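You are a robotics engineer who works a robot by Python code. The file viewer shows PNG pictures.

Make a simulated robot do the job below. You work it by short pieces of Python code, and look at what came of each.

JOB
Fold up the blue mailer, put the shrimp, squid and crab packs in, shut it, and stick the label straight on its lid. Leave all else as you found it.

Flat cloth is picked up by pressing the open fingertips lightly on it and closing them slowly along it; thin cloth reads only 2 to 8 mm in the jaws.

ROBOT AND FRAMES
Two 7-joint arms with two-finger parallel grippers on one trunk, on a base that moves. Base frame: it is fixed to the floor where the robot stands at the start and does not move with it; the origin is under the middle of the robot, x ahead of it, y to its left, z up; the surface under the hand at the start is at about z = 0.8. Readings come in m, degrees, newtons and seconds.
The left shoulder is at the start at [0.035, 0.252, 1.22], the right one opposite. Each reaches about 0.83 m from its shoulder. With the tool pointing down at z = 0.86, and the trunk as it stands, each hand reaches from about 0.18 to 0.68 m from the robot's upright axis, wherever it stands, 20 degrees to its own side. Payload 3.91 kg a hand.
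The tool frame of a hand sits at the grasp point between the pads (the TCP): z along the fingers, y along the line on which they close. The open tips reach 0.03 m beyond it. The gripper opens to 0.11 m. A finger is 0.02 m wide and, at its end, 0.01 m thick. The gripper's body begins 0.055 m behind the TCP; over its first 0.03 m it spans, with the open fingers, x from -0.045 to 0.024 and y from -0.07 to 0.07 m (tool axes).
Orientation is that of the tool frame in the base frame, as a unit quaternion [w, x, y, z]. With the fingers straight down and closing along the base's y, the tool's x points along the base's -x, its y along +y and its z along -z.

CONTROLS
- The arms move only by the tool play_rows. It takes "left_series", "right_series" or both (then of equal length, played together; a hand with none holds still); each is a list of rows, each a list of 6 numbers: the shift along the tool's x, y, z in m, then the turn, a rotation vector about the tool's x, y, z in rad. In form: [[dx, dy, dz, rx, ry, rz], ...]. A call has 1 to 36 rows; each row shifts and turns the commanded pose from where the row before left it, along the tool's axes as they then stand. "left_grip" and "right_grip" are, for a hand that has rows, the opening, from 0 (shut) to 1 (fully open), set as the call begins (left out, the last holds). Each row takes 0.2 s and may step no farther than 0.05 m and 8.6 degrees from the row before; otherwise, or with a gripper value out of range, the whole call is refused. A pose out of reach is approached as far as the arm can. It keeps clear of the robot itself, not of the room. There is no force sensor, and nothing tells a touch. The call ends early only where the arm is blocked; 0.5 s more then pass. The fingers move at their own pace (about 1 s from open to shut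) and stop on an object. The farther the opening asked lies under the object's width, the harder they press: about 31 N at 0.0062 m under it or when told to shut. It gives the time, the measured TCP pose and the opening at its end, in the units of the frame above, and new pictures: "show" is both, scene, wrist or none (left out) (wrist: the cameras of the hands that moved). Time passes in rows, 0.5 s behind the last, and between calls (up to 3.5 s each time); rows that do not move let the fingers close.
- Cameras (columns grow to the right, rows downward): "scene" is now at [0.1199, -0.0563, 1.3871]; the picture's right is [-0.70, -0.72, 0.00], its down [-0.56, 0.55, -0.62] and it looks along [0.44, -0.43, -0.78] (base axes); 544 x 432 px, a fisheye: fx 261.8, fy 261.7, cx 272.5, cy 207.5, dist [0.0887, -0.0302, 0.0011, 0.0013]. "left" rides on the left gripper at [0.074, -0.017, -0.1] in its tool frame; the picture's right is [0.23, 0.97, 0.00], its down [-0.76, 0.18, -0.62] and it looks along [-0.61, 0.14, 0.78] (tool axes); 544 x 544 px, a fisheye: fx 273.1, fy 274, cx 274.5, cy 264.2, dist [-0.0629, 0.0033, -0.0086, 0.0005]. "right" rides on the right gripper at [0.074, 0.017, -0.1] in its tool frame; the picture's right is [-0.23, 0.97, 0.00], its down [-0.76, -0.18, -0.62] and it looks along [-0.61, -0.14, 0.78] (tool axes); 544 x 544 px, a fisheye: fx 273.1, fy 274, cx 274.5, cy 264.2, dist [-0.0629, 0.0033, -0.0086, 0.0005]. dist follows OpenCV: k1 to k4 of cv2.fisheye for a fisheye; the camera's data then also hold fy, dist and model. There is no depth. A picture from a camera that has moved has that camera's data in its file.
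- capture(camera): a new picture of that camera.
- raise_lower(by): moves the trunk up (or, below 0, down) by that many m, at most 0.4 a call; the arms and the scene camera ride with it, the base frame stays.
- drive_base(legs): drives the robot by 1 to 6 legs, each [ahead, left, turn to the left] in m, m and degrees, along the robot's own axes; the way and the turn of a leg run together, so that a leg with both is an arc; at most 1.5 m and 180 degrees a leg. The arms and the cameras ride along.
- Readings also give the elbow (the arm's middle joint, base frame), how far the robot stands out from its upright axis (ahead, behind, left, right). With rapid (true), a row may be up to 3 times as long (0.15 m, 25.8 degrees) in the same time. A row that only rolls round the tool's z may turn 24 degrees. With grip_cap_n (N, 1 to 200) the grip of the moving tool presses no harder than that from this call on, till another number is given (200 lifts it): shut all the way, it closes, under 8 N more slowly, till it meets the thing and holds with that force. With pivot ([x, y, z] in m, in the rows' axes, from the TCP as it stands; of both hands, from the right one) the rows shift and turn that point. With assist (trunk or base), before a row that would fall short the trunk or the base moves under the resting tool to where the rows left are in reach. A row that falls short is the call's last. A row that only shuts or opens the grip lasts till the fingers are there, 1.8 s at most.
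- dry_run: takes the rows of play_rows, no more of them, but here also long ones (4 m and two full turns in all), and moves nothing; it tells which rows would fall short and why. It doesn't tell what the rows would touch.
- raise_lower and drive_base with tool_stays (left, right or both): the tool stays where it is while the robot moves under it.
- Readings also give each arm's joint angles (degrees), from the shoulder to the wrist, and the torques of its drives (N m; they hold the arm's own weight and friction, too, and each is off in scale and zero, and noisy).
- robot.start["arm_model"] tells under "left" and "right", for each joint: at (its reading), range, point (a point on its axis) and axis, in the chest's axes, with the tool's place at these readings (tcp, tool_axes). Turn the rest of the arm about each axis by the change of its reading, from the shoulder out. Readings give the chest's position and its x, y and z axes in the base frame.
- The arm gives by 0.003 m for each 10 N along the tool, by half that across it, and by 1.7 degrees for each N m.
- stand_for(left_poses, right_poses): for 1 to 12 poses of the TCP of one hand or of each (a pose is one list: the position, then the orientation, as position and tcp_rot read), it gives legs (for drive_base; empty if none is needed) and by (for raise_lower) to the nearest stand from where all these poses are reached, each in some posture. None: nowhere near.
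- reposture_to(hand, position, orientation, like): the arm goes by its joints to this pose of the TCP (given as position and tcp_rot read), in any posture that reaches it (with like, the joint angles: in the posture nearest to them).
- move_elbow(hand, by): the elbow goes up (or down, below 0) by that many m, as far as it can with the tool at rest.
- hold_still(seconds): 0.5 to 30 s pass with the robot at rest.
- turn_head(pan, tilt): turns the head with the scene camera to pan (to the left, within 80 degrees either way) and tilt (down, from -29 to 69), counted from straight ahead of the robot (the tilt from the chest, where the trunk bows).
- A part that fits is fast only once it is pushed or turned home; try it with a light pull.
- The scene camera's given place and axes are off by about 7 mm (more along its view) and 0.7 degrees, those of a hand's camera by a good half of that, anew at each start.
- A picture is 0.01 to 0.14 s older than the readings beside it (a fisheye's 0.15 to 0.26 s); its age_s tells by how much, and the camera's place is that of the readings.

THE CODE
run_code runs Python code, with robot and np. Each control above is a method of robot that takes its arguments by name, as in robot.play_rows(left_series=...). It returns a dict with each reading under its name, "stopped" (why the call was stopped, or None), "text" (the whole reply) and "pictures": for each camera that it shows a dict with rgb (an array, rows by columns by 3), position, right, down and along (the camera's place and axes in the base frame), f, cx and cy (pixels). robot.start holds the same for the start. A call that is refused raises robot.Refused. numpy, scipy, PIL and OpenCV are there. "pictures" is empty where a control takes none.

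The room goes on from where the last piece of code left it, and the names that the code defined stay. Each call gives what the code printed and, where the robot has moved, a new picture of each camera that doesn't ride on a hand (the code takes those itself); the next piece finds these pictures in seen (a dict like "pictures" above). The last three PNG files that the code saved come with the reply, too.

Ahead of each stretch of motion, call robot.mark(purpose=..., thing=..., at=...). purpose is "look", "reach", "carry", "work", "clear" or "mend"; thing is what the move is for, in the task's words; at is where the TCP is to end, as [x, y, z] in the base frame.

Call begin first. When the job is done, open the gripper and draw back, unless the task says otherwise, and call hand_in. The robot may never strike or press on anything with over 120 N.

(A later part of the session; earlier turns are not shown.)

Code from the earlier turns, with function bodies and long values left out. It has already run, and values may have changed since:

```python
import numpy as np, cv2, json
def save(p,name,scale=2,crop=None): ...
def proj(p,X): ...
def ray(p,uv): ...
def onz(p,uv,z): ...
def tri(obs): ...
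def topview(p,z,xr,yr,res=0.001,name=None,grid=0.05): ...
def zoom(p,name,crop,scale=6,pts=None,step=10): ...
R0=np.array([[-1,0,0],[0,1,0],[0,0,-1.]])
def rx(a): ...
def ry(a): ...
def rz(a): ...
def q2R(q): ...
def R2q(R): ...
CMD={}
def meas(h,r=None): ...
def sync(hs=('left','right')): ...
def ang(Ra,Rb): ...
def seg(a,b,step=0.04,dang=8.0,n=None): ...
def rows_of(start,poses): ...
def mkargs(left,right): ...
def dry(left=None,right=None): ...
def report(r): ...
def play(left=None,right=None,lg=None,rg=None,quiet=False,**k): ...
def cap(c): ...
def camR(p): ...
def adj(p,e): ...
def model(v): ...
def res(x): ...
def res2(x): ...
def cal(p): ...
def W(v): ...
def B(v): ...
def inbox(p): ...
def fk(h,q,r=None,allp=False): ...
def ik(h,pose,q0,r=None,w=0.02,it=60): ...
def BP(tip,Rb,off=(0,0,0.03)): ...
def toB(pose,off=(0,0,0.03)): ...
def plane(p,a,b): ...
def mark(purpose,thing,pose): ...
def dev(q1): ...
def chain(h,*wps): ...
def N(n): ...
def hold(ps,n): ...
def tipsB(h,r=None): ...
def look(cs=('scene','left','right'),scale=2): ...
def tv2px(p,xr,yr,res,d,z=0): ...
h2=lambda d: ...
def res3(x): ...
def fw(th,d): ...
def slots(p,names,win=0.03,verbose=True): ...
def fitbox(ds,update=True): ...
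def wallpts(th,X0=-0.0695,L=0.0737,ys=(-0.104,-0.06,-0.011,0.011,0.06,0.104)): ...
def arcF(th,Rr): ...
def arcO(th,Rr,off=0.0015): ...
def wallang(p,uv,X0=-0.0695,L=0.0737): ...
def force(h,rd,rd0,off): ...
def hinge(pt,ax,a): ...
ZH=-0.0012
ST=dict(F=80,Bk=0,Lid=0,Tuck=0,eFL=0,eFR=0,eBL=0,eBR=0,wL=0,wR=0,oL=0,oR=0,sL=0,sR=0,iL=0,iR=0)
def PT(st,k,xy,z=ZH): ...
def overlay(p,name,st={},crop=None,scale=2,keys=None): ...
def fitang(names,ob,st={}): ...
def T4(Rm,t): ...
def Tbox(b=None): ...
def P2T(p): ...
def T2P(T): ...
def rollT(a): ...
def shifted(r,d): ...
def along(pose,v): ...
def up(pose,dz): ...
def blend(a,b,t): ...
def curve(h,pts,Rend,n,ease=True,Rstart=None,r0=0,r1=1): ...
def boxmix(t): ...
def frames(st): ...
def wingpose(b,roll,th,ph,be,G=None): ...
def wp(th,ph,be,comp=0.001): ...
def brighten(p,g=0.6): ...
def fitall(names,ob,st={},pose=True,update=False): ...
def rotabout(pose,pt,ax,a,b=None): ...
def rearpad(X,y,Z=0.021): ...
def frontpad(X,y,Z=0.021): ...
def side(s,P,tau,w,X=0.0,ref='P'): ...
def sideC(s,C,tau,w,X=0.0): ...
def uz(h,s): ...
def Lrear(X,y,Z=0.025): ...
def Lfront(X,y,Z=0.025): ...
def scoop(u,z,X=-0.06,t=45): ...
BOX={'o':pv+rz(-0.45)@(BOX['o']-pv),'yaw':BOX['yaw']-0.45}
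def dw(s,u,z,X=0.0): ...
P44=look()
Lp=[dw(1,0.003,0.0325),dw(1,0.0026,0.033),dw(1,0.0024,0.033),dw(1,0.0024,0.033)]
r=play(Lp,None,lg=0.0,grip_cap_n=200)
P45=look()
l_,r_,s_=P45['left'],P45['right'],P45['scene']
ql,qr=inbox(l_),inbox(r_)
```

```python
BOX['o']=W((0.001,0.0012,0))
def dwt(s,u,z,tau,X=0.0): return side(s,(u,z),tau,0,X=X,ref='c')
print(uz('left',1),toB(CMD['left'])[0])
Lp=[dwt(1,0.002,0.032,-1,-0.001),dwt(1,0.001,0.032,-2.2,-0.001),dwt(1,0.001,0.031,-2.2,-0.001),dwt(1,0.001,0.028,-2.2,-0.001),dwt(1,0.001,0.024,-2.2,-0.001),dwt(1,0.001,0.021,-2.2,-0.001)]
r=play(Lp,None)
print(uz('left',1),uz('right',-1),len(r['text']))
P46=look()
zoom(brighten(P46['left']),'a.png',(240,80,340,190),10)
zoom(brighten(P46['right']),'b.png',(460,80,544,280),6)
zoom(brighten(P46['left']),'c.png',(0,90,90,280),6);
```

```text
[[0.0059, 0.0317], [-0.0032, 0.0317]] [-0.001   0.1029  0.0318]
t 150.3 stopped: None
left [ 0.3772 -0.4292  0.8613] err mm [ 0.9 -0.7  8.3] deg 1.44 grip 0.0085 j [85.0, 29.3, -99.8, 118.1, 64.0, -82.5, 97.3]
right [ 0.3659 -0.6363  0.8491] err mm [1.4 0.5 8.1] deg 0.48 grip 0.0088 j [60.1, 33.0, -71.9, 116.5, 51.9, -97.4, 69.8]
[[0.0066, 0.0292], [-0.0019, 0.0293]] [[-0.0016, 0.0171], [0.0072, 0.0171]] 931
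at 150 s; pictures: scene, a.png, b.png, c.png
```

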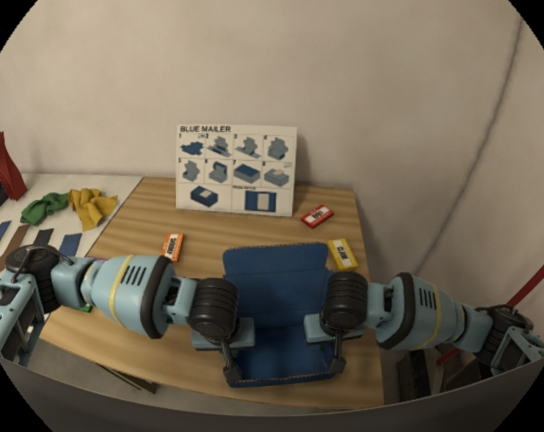

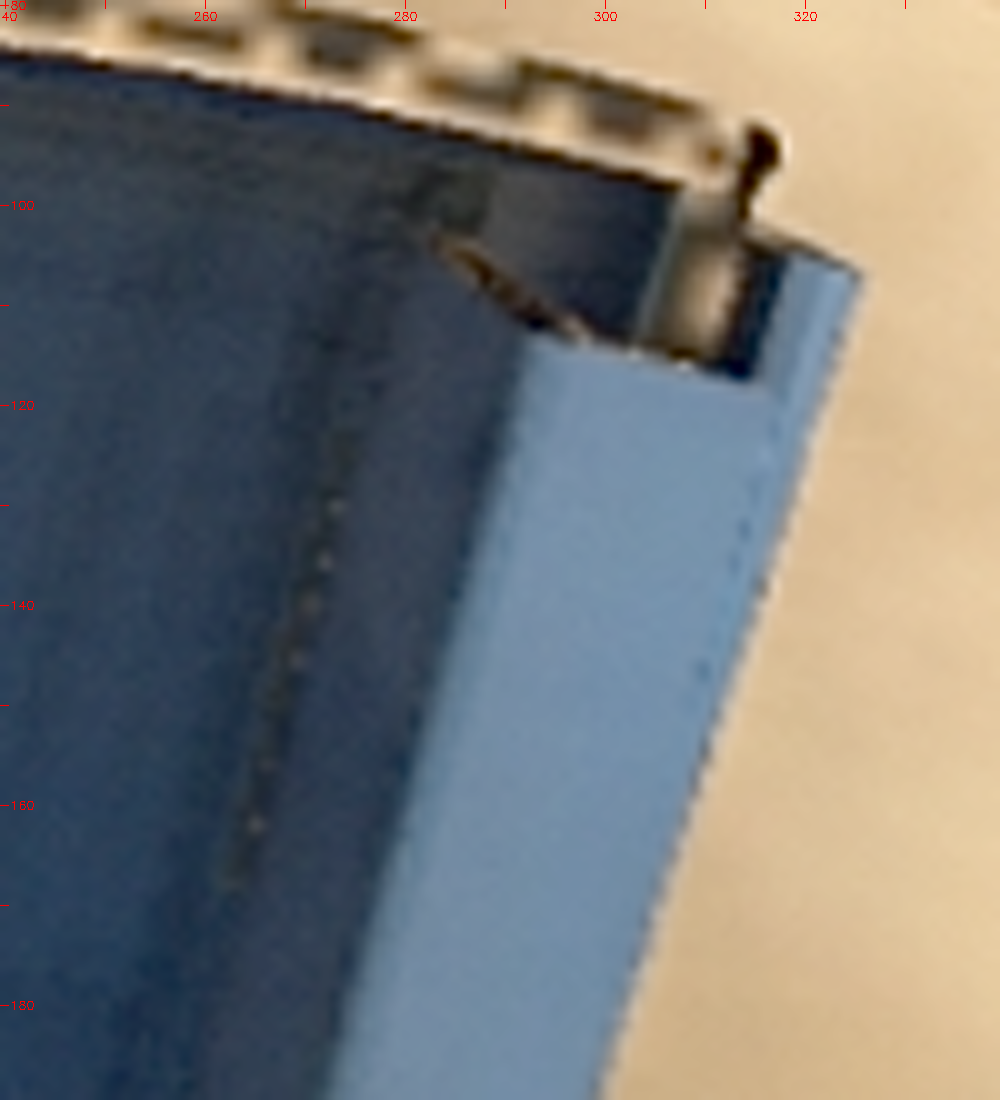

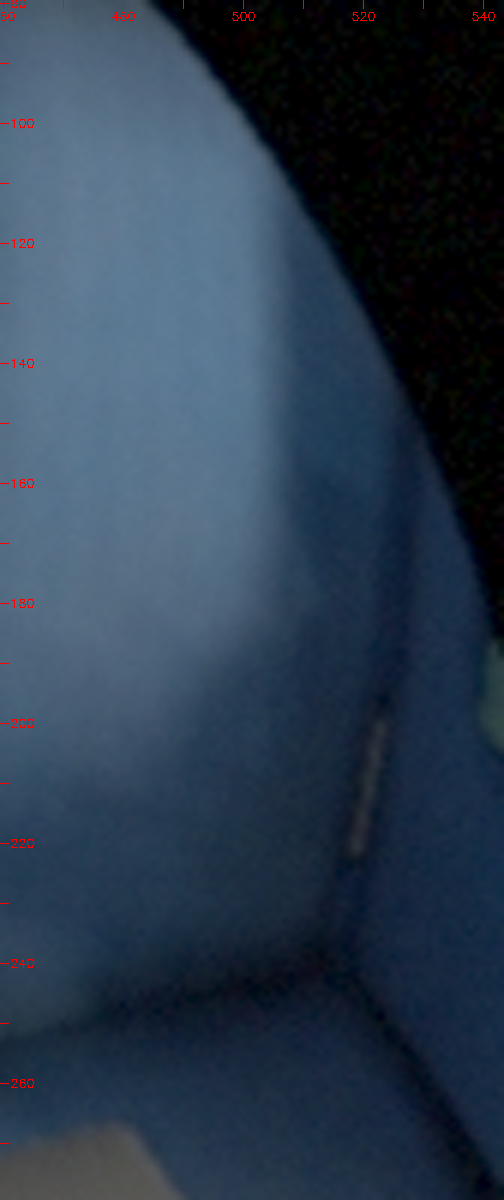

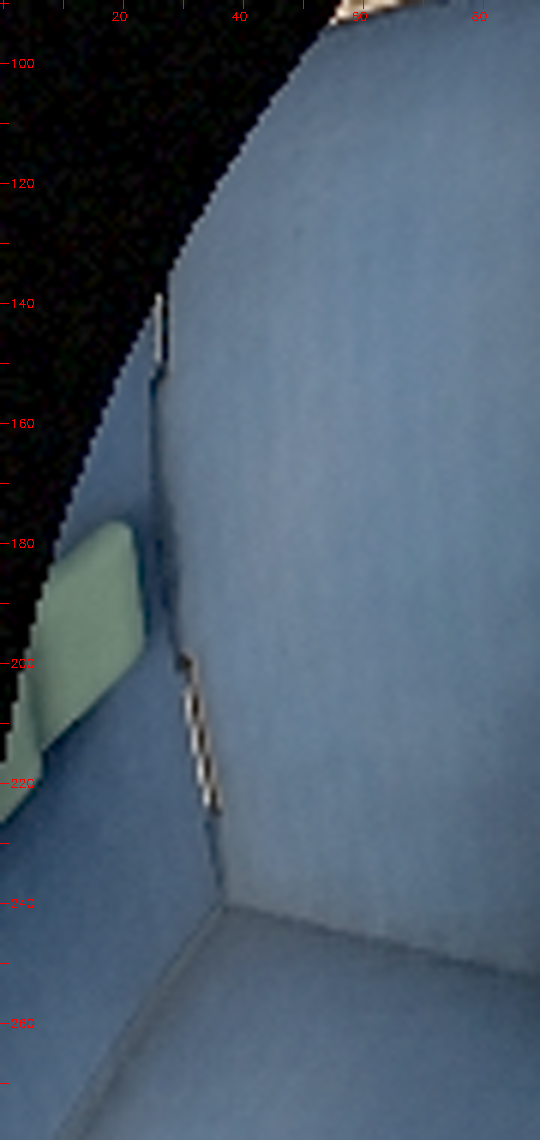

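```python
Lp=[dw(1,0.0025,0.027,-0.001),dw(1,0.003,0.032,-0.001),dw(1,0.003,0.036,-0.001)]
Rp=[dw(-1,0.003,0.017),dw(-1,0.003,0.024),dw(-1,0.003,0.032)]
mark('clear','blue mailer side walls',Lp[-1])
r=play([Lp[0]],[Rp[0]],quiet=True) if False else None
r=play(Lp,Rp,lg=0.019/0.11,rg=0.019/0.11,grip_cap_n=200)
print(uz('left',1),uz('right',-1),len(r['text']))
P47=look()
zoom(brighten(P47['left']),'a.png',(0,60,360,280),3)
zoom(brighten(P47['right']),'b.png',(170,40,544,280),3)
zoom(brighten(P47['left']),'c.png',(0,90,90,280),6);
```

```text
t 152.3 stopped: None
left [ 0.3776 -0.4285  0.8685] err mm [1.4 0.9 0.5] deg 0.53 grip 0.0188 j [85.4, 29.8, -99.0, 119.4, 64.3, -82.9, 97.9]
right [ 0.3657 -0.6379  0.8635] err mm [ 0.2 -1.8 -0.5] deg 0.3 grip 0.0194 j [62.0, 33.4, -71.7, 118.4, 54.2, -99.0, 70.8]
[[0.0113, 0.0364], [-0.0075, 0.0365]] [[-0.0085, 0.0315], [0.0109, 0.0315]] 985
at 152 s; pictures: scene, a.png, b.png, c.png
```

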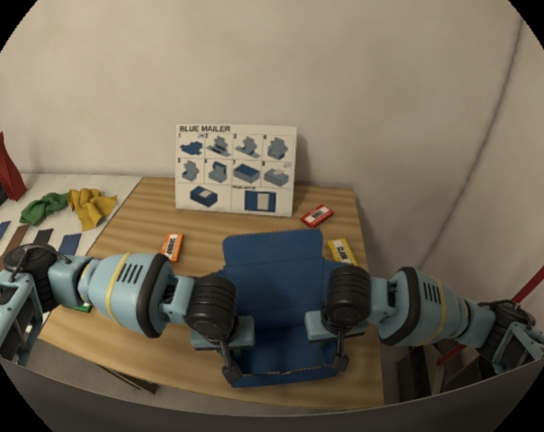

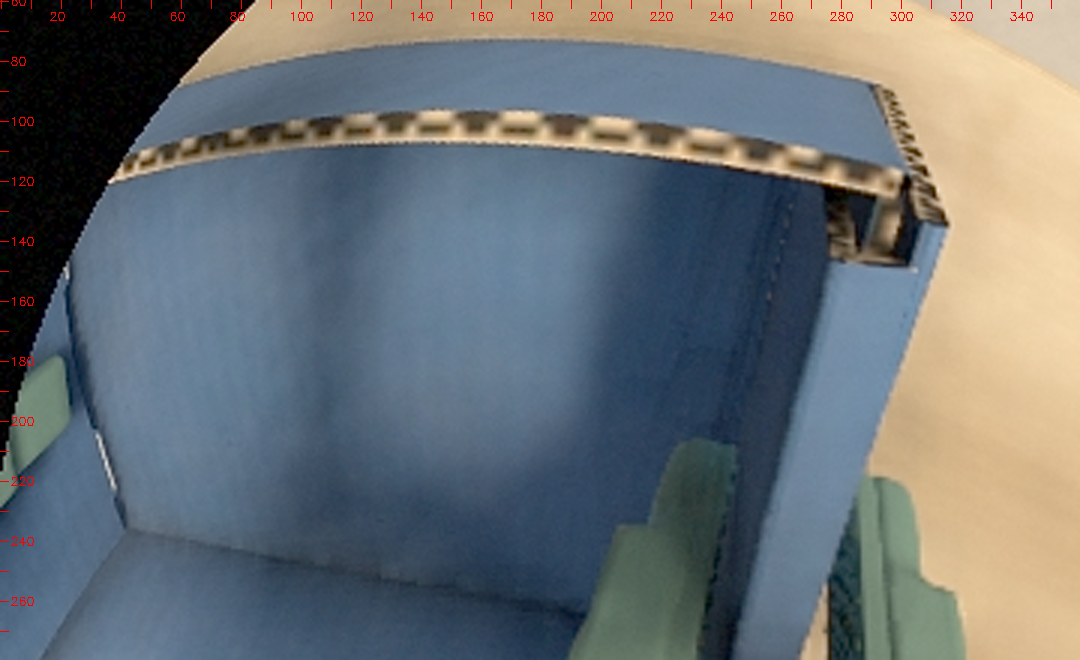

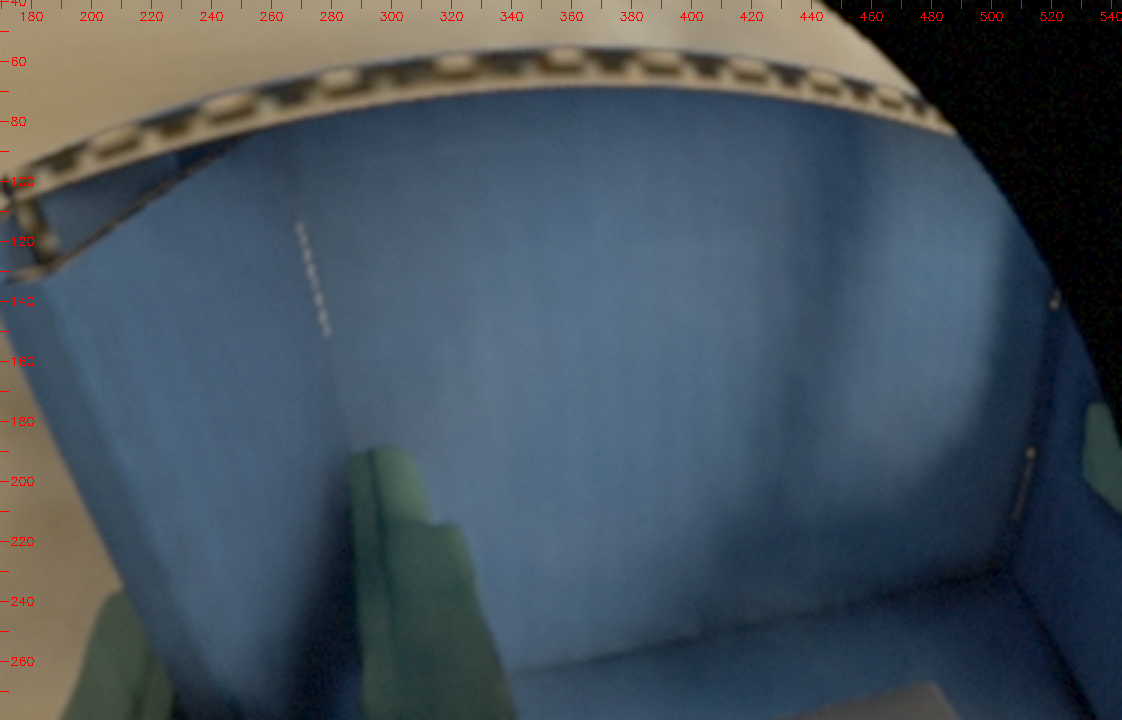

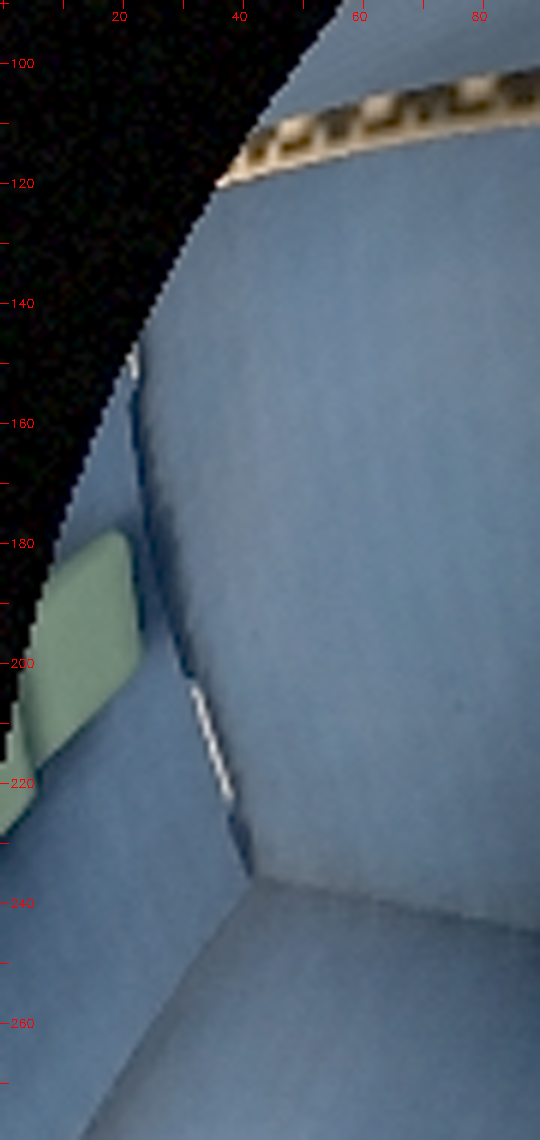

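```python
print(r['text'])
zoom(brighten(P47['scene']),'a.png',(180,210,380,410),5)
overlay(brighten(P47['left']),'left.png');overlay(brighten(P47['right']),'right.png')
```

```text
clock: 152.3
left_position: [0.3776, -0.4285, 0.8685]
left_tcp_rot: [0.004, 0.027, 1.0, 0.002]
left_grip_width: 0.0188
left_joint angles: [85.4, 29.8, -99.0, 119.4, 64.3, -82.9, 97.9]
left_joint torques: [14.52, -1.12, 5.53, 1.96, 0.0, 0.1, -0.07]
left_elbow: [0.4105, -0.1286, 1.11]
right_position: [0.3657, -0.6379, 0.8635]
right_tcp_rot: [-0.001, 0.026, 1.0, -0.001]
right_grip_width: 0.0194
right_joint angles: [62.0, 33.4, -71.7, 118.4, 54.2, -99.0, 70.8]
right_joint torques: [15.28, 0.48, 6.95, 3.5, -0.17, 0.16, -0.12]
right_elbow: [0.2263, -0.9106, 1.0215]
left joints allow a turn about the tool's z of: [280.0, -100.0]
right joints allow a turn about the tool's z of: [110.0, -260.0]
trunk travel left (down, up): [-0.475, 0.039]
robot x, y, heading: [0.0392, -0.4692, -8.3]
stands out: [0.399, 0.28, 0.456, 0.482]
chest position: [0.0532, -0.47, 1.2262]
chest axes: [[0.9504, -0.1398, -0.2778], [0.1455, 0.9894, 0.0], [0.2748, -0.0404, 0.9606]]
head pan, tilt: [-0.1, 40.0]
at 152 s; pictures: a.png, left.png, right.png
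```

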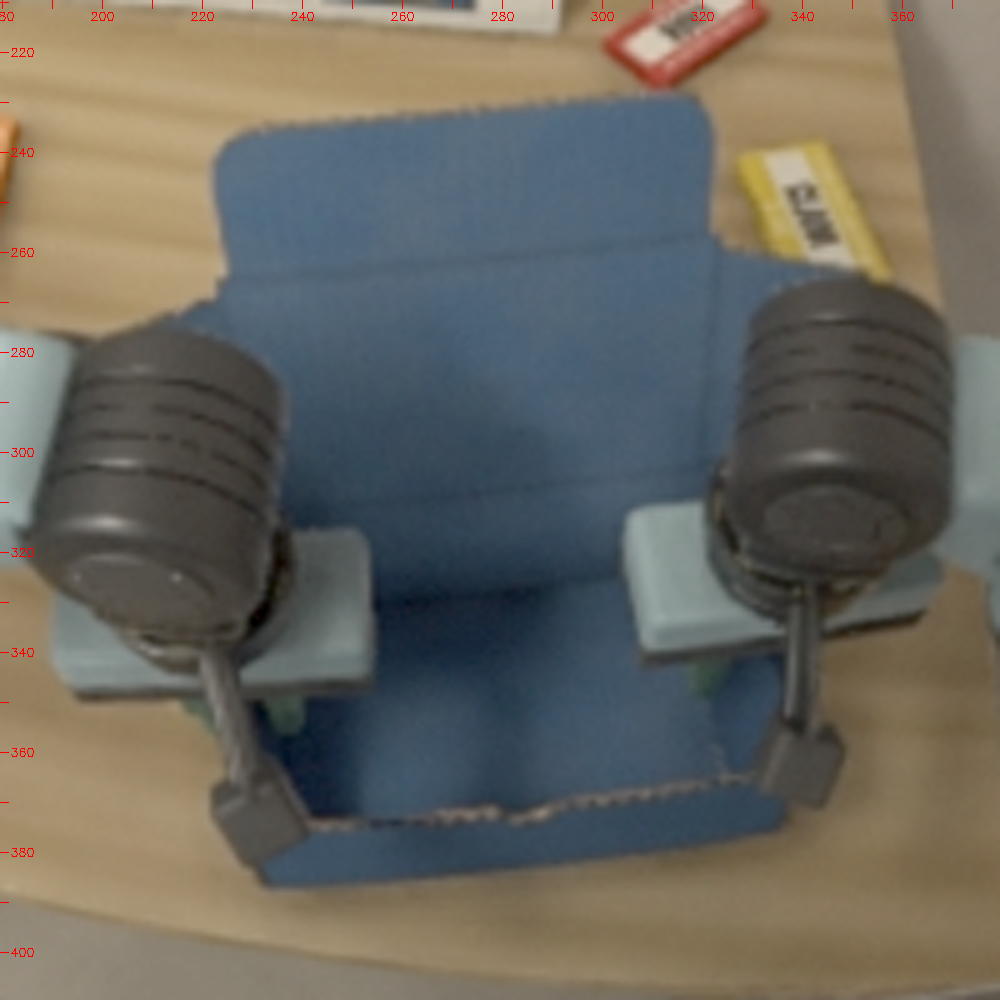

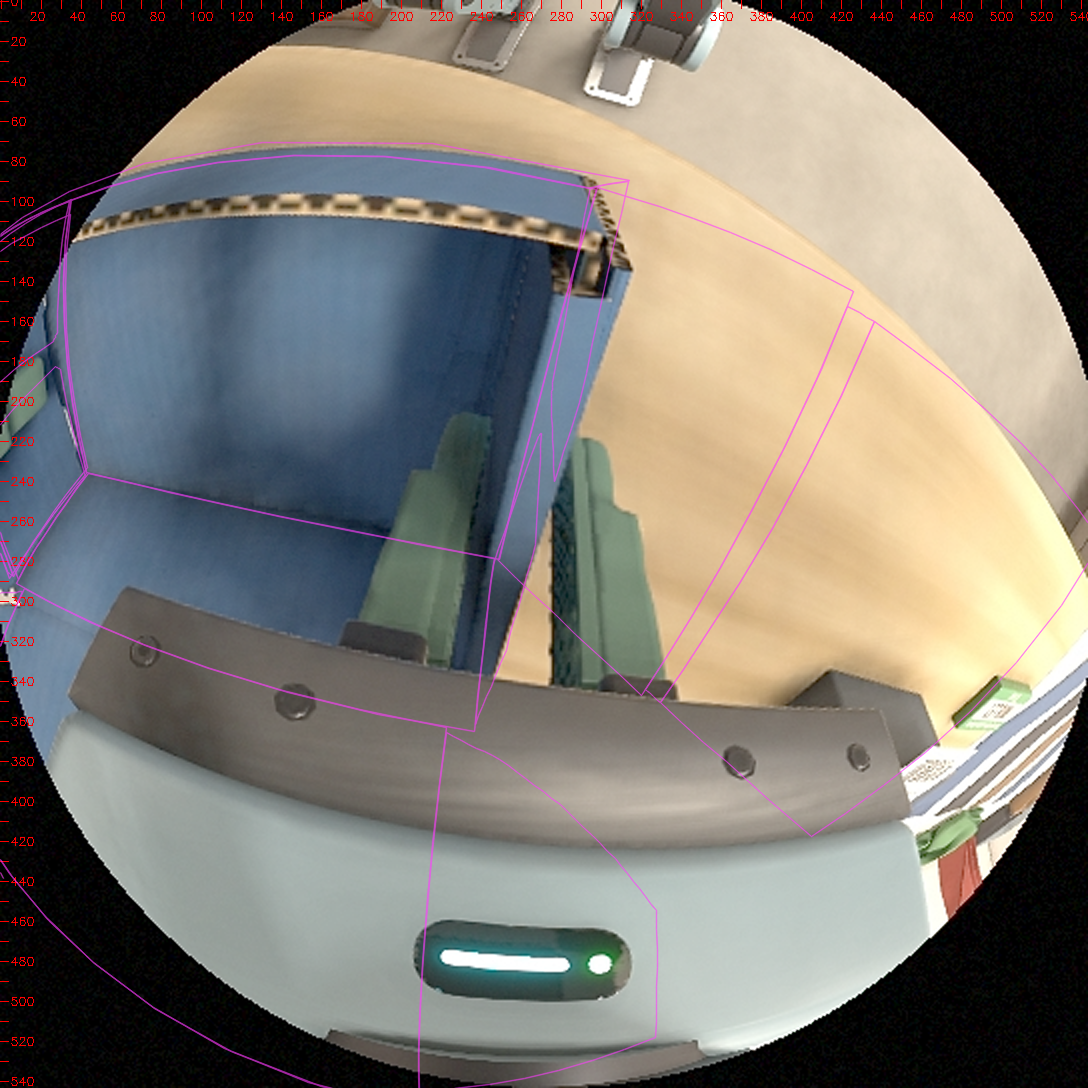

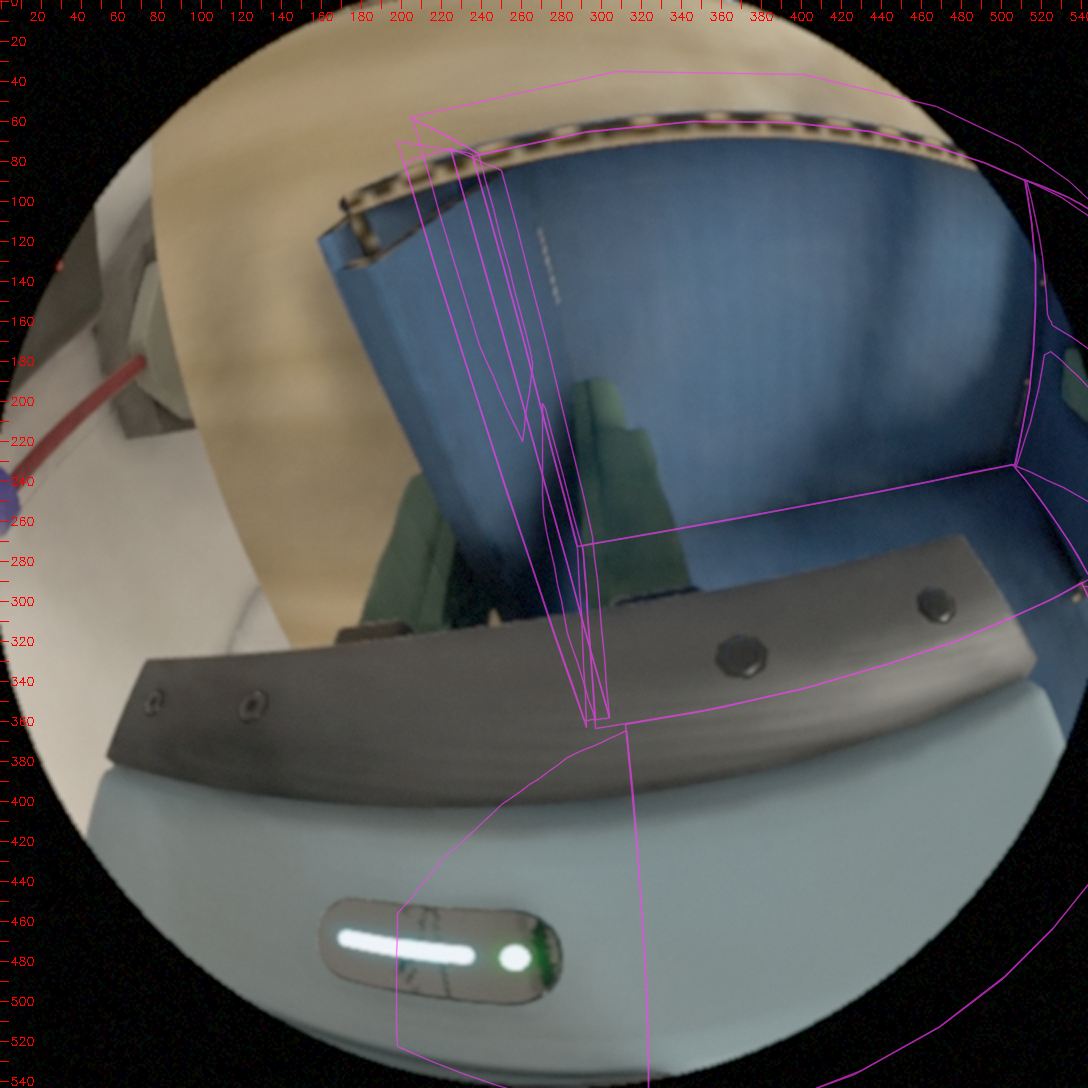

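```python
Lp=[dw(1,0.003,z,-0.001) for z in (0.033,0.029,0.027,0.027)]
Rp=[dw(-1,0.003,z) for z in (0.026,0.02,0.015,0.013)]
mark('mend','blue mailer, set flat again',Rp[-1])
r=play(Lp,Rp)
print(uz('left',1),uz('right',-1))
P48=look()
ST.update(oL=90,sL=90,iL=90,eFL=90,eBL=90)
overlay(brighten(P48['scene']),'scene.png',{},(170,210,390,410),5);overlay(brighten(P48['left']),'left.png',{},(0,40,380,340),3);overlay(brighten(P48['right']),'right.png',{},(150,10,544,330),3)
```

```text
t 153.4 stopped: None
left [ 0.3775 -0.4283  0.8577] err mm [ 1.3  1.1 -1.3] deg 0.46 grip 0.0188 j [85.4, 29.4, -100.4, 118.6, 63.6, -81.5, 98.0]
right [ 0.3644 -0.638   0.845 ] err mm [-1.1 -1.9 -0. ] deg 0.28 grip 0.0194 j [60.7, 33.3, -72.7, 116.7, 52.3, -96.9, 69.7]
[[0.0111, 0.0256], [-0.0077, 0.0257]] [[-0.0087, 0.013], [0.0107, 0.013]]
at 153 s; pictures: scene, scene.png, left.png, right.png
```

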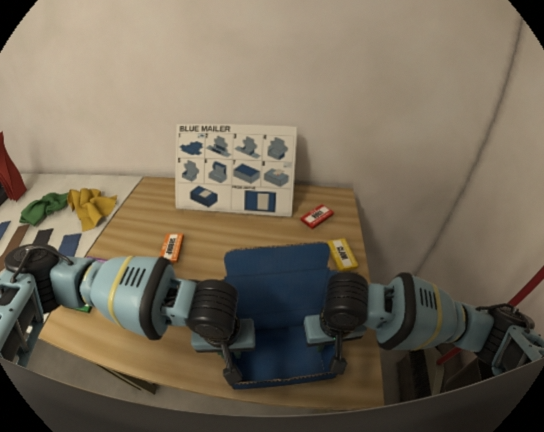

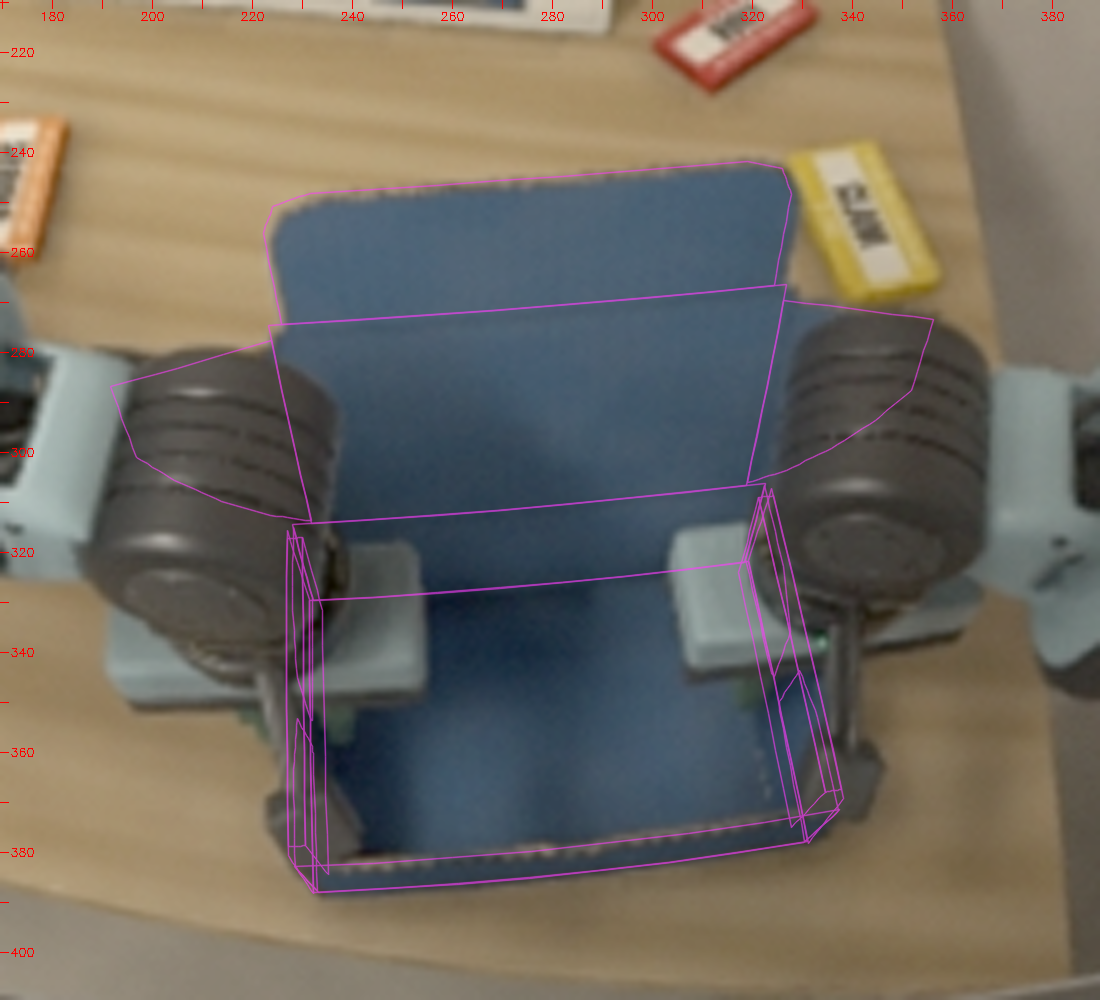

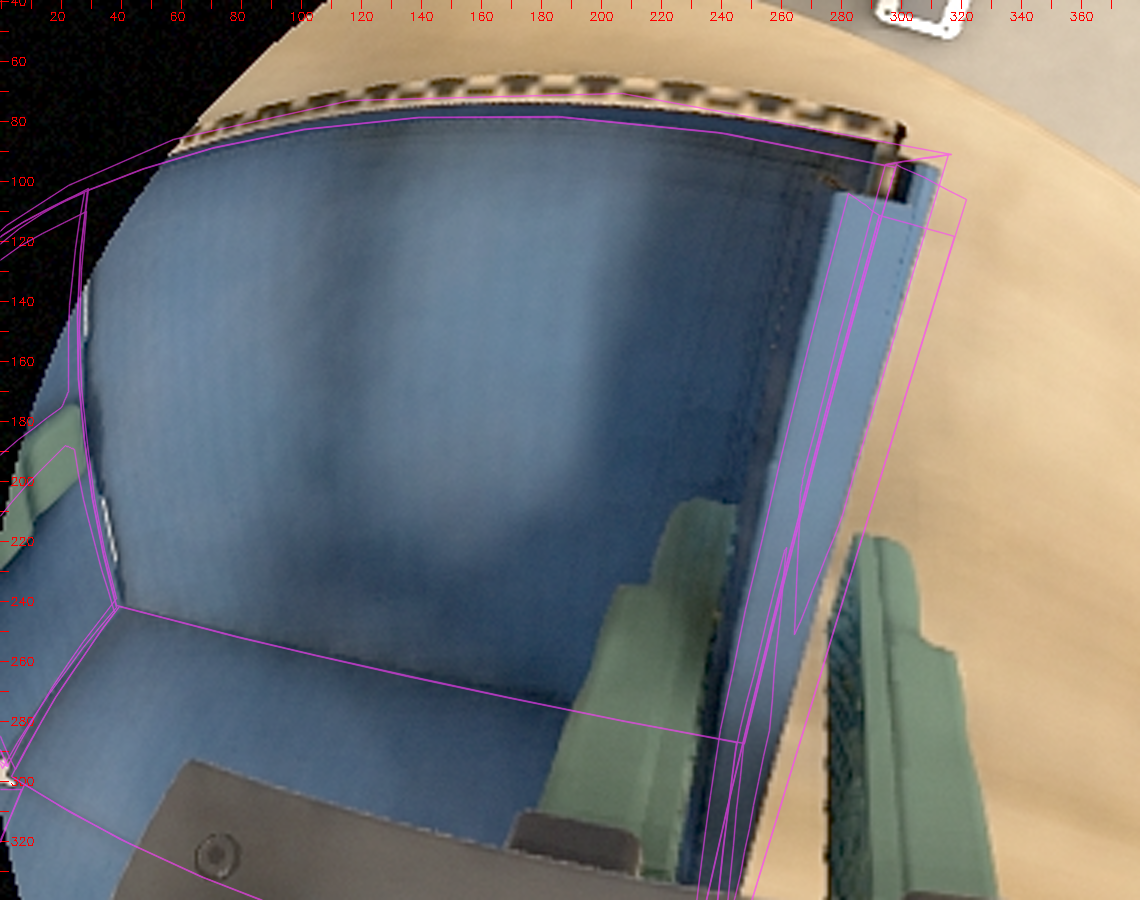

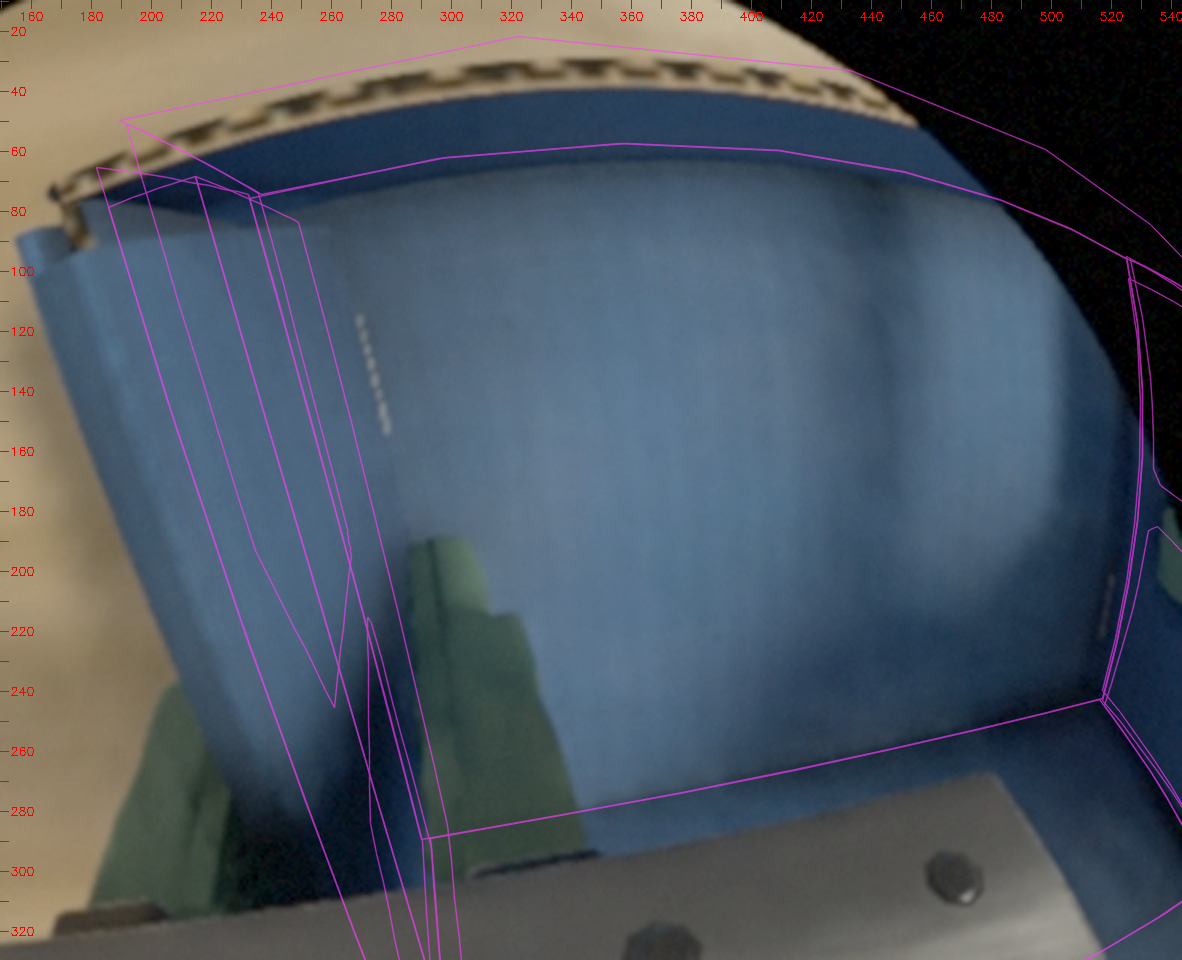

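```python
s_,l_,r_=P48['scene'],P48['left'],P48['right']
ob=[(l_,'F',(-.1432,.1045),(297,85)),(l_,'oL',(-.0702,.1824),(308,95)),(r_,'F',(-.1432,-.1045),(171,75)),(r_,'oR',(-.0702,-.1824),(162,88)),
(s_,'Lid',(.279,.096),(225,276.5)),(s_,'Lid',(.279,-.096),(327.7,267.3)),(s_,'base',(-.0702,.1075),(232,388.5)),(s_,'base',(-.0702,-.1075),(332.5,377.5))]
x=fitall(['F','oR'],ob,update=True)
print(BOX,uz('left',1),uz('right',-1),tipsB('left'),tipsB('right'))
def palm(s,u,z,beta,X): return BP((X,s*(0.1065-u),z+ZH),ry(-beta)@R0)
g=palm(-1,0.003,0.012,30,0.02);print(toB(g,(0.024,0,-0.063))[0],toB(g,(0.014,0,-0.055))[0],toB(g,(0.055,0.017,-0.085))[0],toB(g,(0.095,0.017,-0.085))[0])
Rp=seg(CMD['right'],g,n=5)+[up(g,-0.02)]
dry(None,Rp);
```

```text
dx,dy mm, yaw [ 0.4 -3.4  1.3] {'F': 88.0, 'oR': 89.3} res [ 0.5  0.3 -1.2 -0.4  1.1 -0.5 -0.4 -0.9 -1.1 -1.2 -0.4 -2.2  2.2  0.6
  1.  -1.1]
{'o': array([ 0.3716, -0.5362,  0.8032]), 'yaw': np.float64(-1.927515926352038)} [[0.0077, 0.0256], [-0.0111, 0.0257]] [[-0.0052, 0.013], [0.0142, 0.013]] [[0.0021 0.0988 0.0244]
 [0.0026 0.1176 0.0245]] [[-0.004  -0.1117  0.0118]
 [-0.0037 -0.0923  0.0118]]
[-0.0473 -0.1035  0.0793] [-0.0346 -0.1035  0.0774] [-0.0851 -0.0865  0.0829] [-0.1198 -0.0865  0.0629]
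every row is in reach
at 153 s; pictures: scene
```

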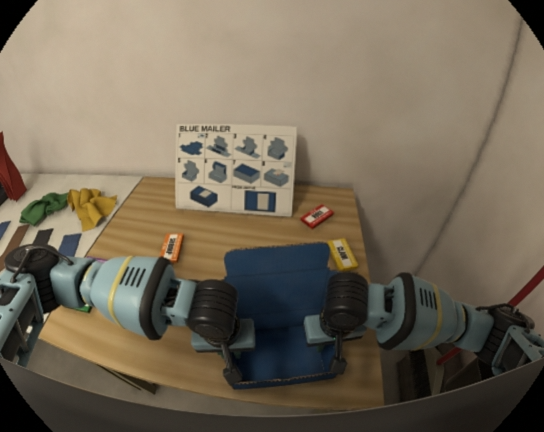

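```python
Lp=[dw(1,0.0038,0.025,0.001)]
mark('reach','blue mailer left side wall, to hold the box',Lp[-1])
r=play(Lp,None,quiet=True)
g=palm(-1,0.0036,0.016,30,0.02)
Rp=[CMD['right']]+seg(CMD['right'],g,n=5)
mark('reach','blue mailer right side wall',g)
r=play([Lp[-1]],Rp,lg=0.0)
print(uz('left',1),uz('right',-1))
mark('work','blue mailer right side wall tabs into their slots',up(g,-0.008))
r=play(None,[g,g],rg=0.0)
print(uz('left',1),uz('right',-1))
P49=look()
zoom(brighten(P49['left']),'a.png',(0,90,90,280),6);
```

```text
t 155.9 stopped: None
left [ 0.3774 -0.4338  0.8548] err mm [ 1.3 -0.2 -2.2] deg 0.52 grip 0.0085 j [84.8, 28.6, -100.3, 117.8, 63.2, -81.6, 99.6]
right [ 0.3716 -0.6397  0.8447] err mm [-1.6 -0.5  0.7] deg 0.11 grip 0.0191 j [55.4, 38.7, -81.6, 128.4, 15.3, -87.8, 77.9]
[[0.0081, 0.0228], [-0.0004, 0.0228]] [[-0.0065, 0.0167], [0.0126, 0.0167]]
t 156.6 stopped: None
left [ 0.3772 -0.4328  0.856 ] err mm [ 1.1  0.8 -1. ] deg 0.58 grip 0.0085 j [84.8, 28.7, -100.4, 117.9, 63.3, -81.7, 99.6]
right [ 0.3724 -0.6438  0.8445] err mm [-0.8 -4.6  0.5] deg 0.35 grip 0.0086 j [55.4, 39.1, -81.5, 128.5, 15.4, -87.8, 77.7]
[[0.007, 0.0239], [-0.0015, 0.024]] [[-0.0054, 0.0164], [0.0032, 0.0164]]
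at 157 s; pictures: scene, left.png, right.png, a.png
```

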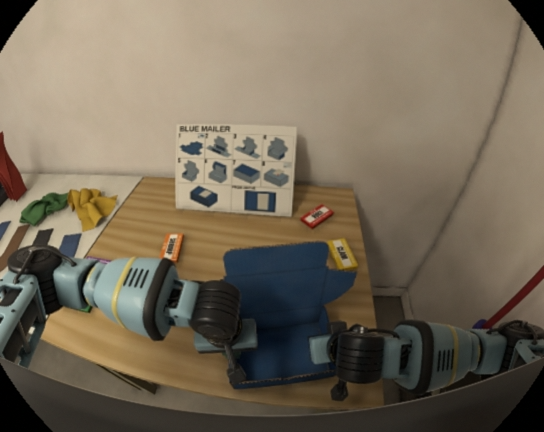

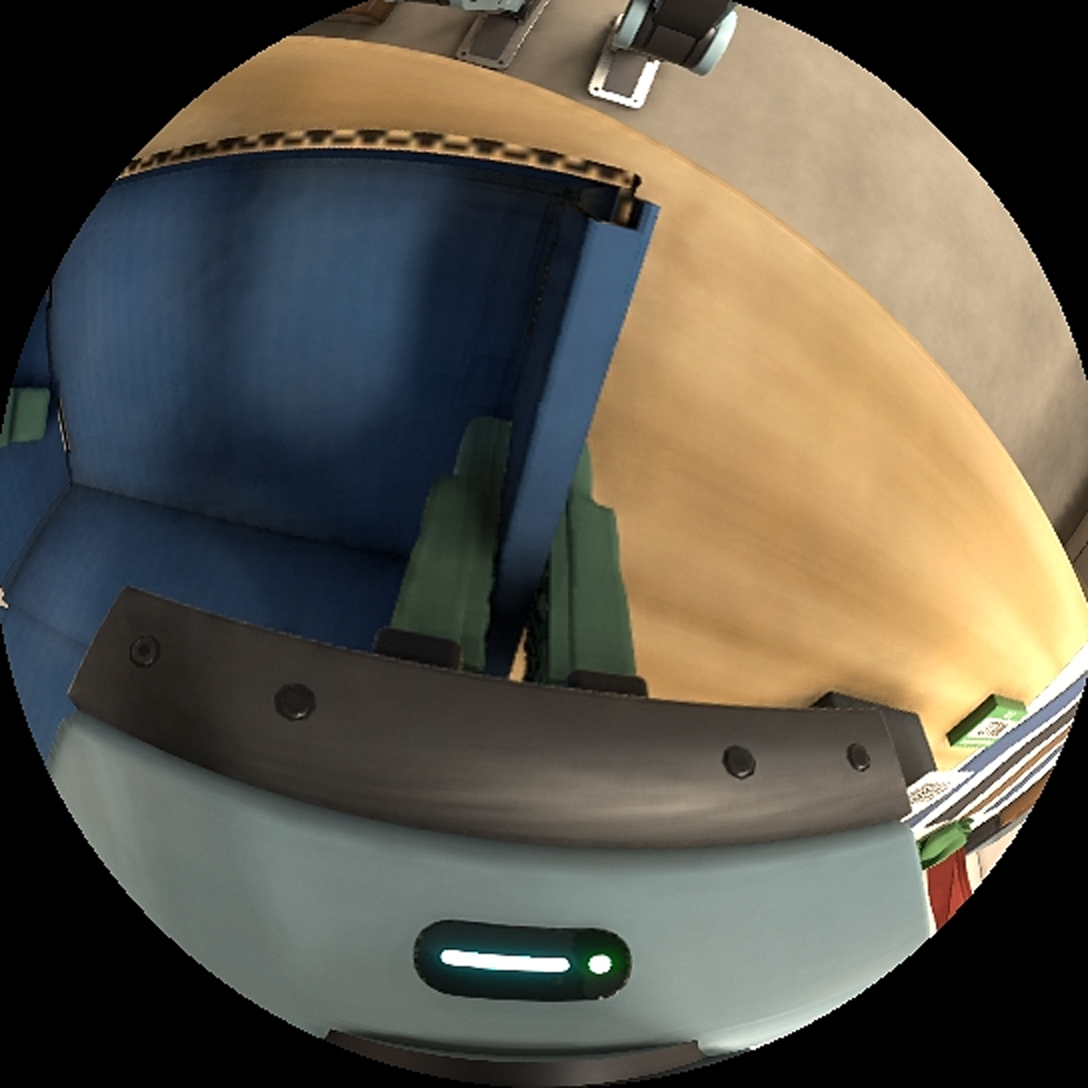

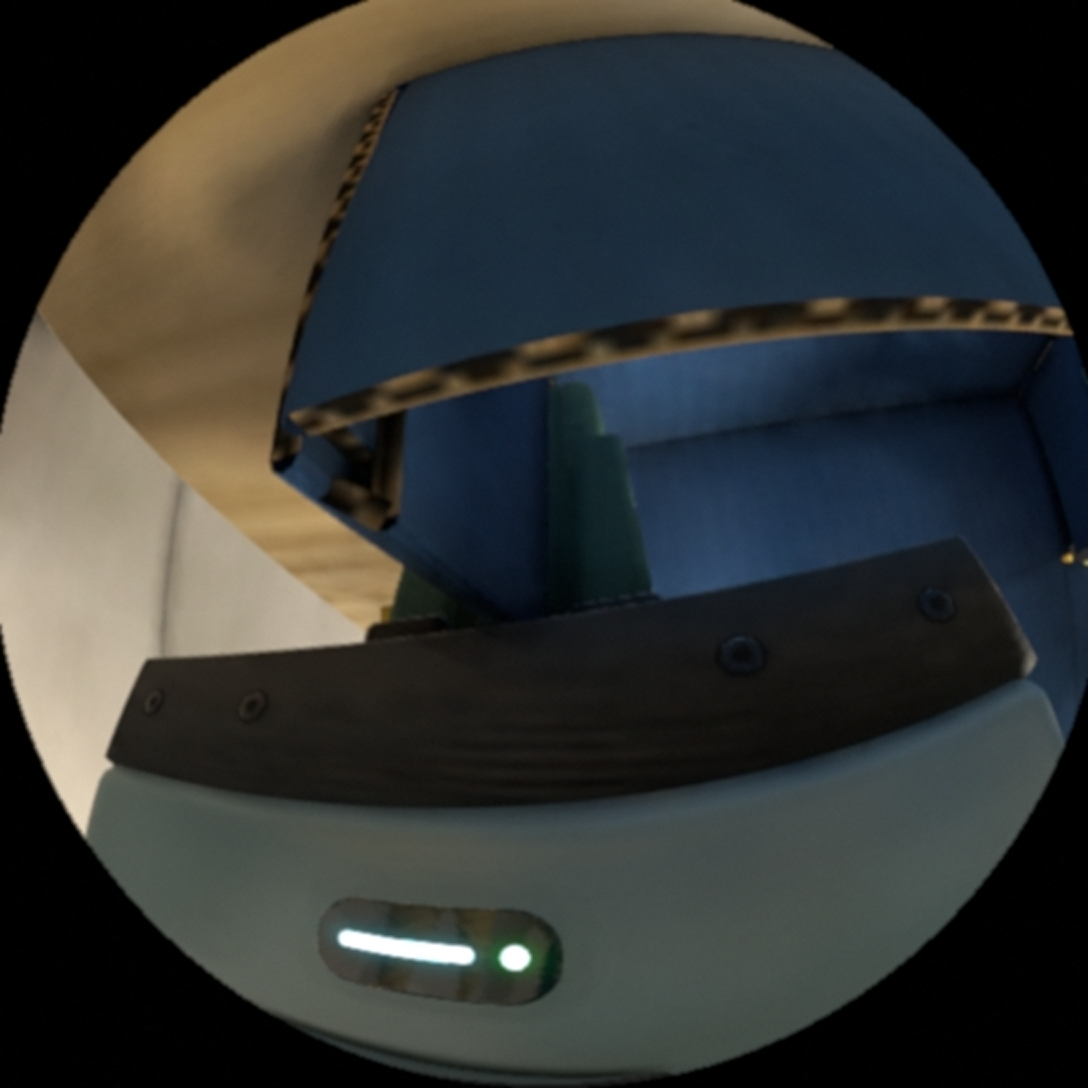

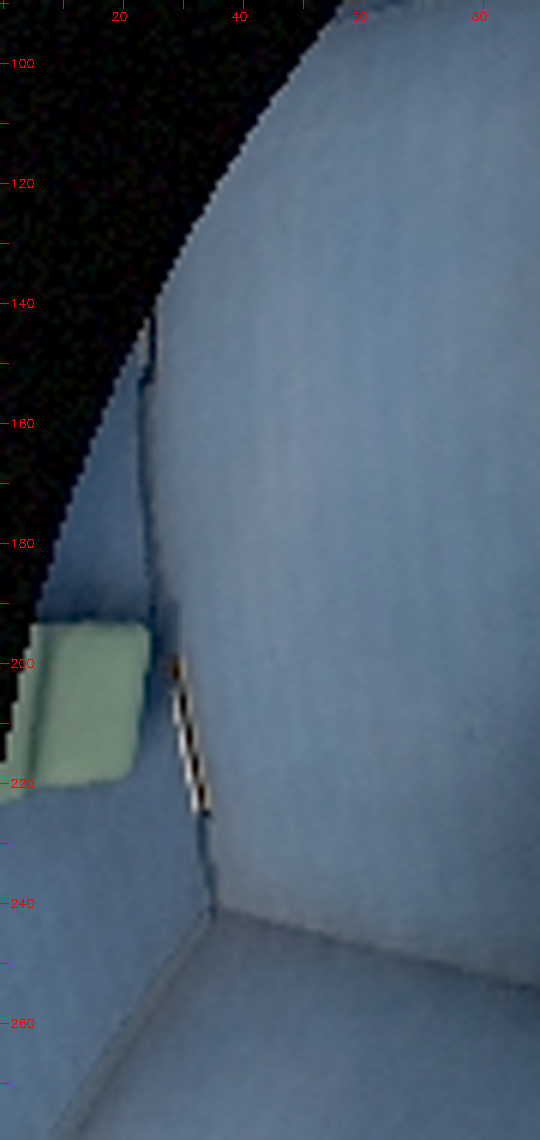

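```python
Rp=[palm(-1,0.0015,z,30,0.02) for z in (0.014,0.010,0.006,0.002,-0.002,-0.004)]
r=play(None,Rp,rg=0.0,grip_cap_n=10)
print(uz('left',1),uz('right',-1))
P50=look()
zoom(brighten(P50['left']),'a.png',(0,90,90,280),6);zoom(brighten(P50['right']),'b.png',(120,150,340,330),5);zoom(brighten(P49['right']),'c.png',(120,150,340,330),5);
```

```text
t 158.2 stopped: None
left [ 0.3767 -0.4327  0.856 ] err mm [ 0.6  0.9 -1. ] deg 0.46 grip 0.0085 j [84.7, 28.6, -100.3, 117.7, 63.3, -81.6, 99.5]
right [ 0.3707 -0.6429  0.8397] err mm [-2.4 -1.6 15.7] deg 0.96 grip 0.0096 j [54.8, 38.9, -81.3, 127.4, 15.6, -87.0, 77.2]
[[0.007, 0.024], [-0.0015, 0.024]] [[-0.0051, 0.0115], [0.0045, 0.0114]]
at 158 s; pictures: scene, a.png, b.png, c.png
```

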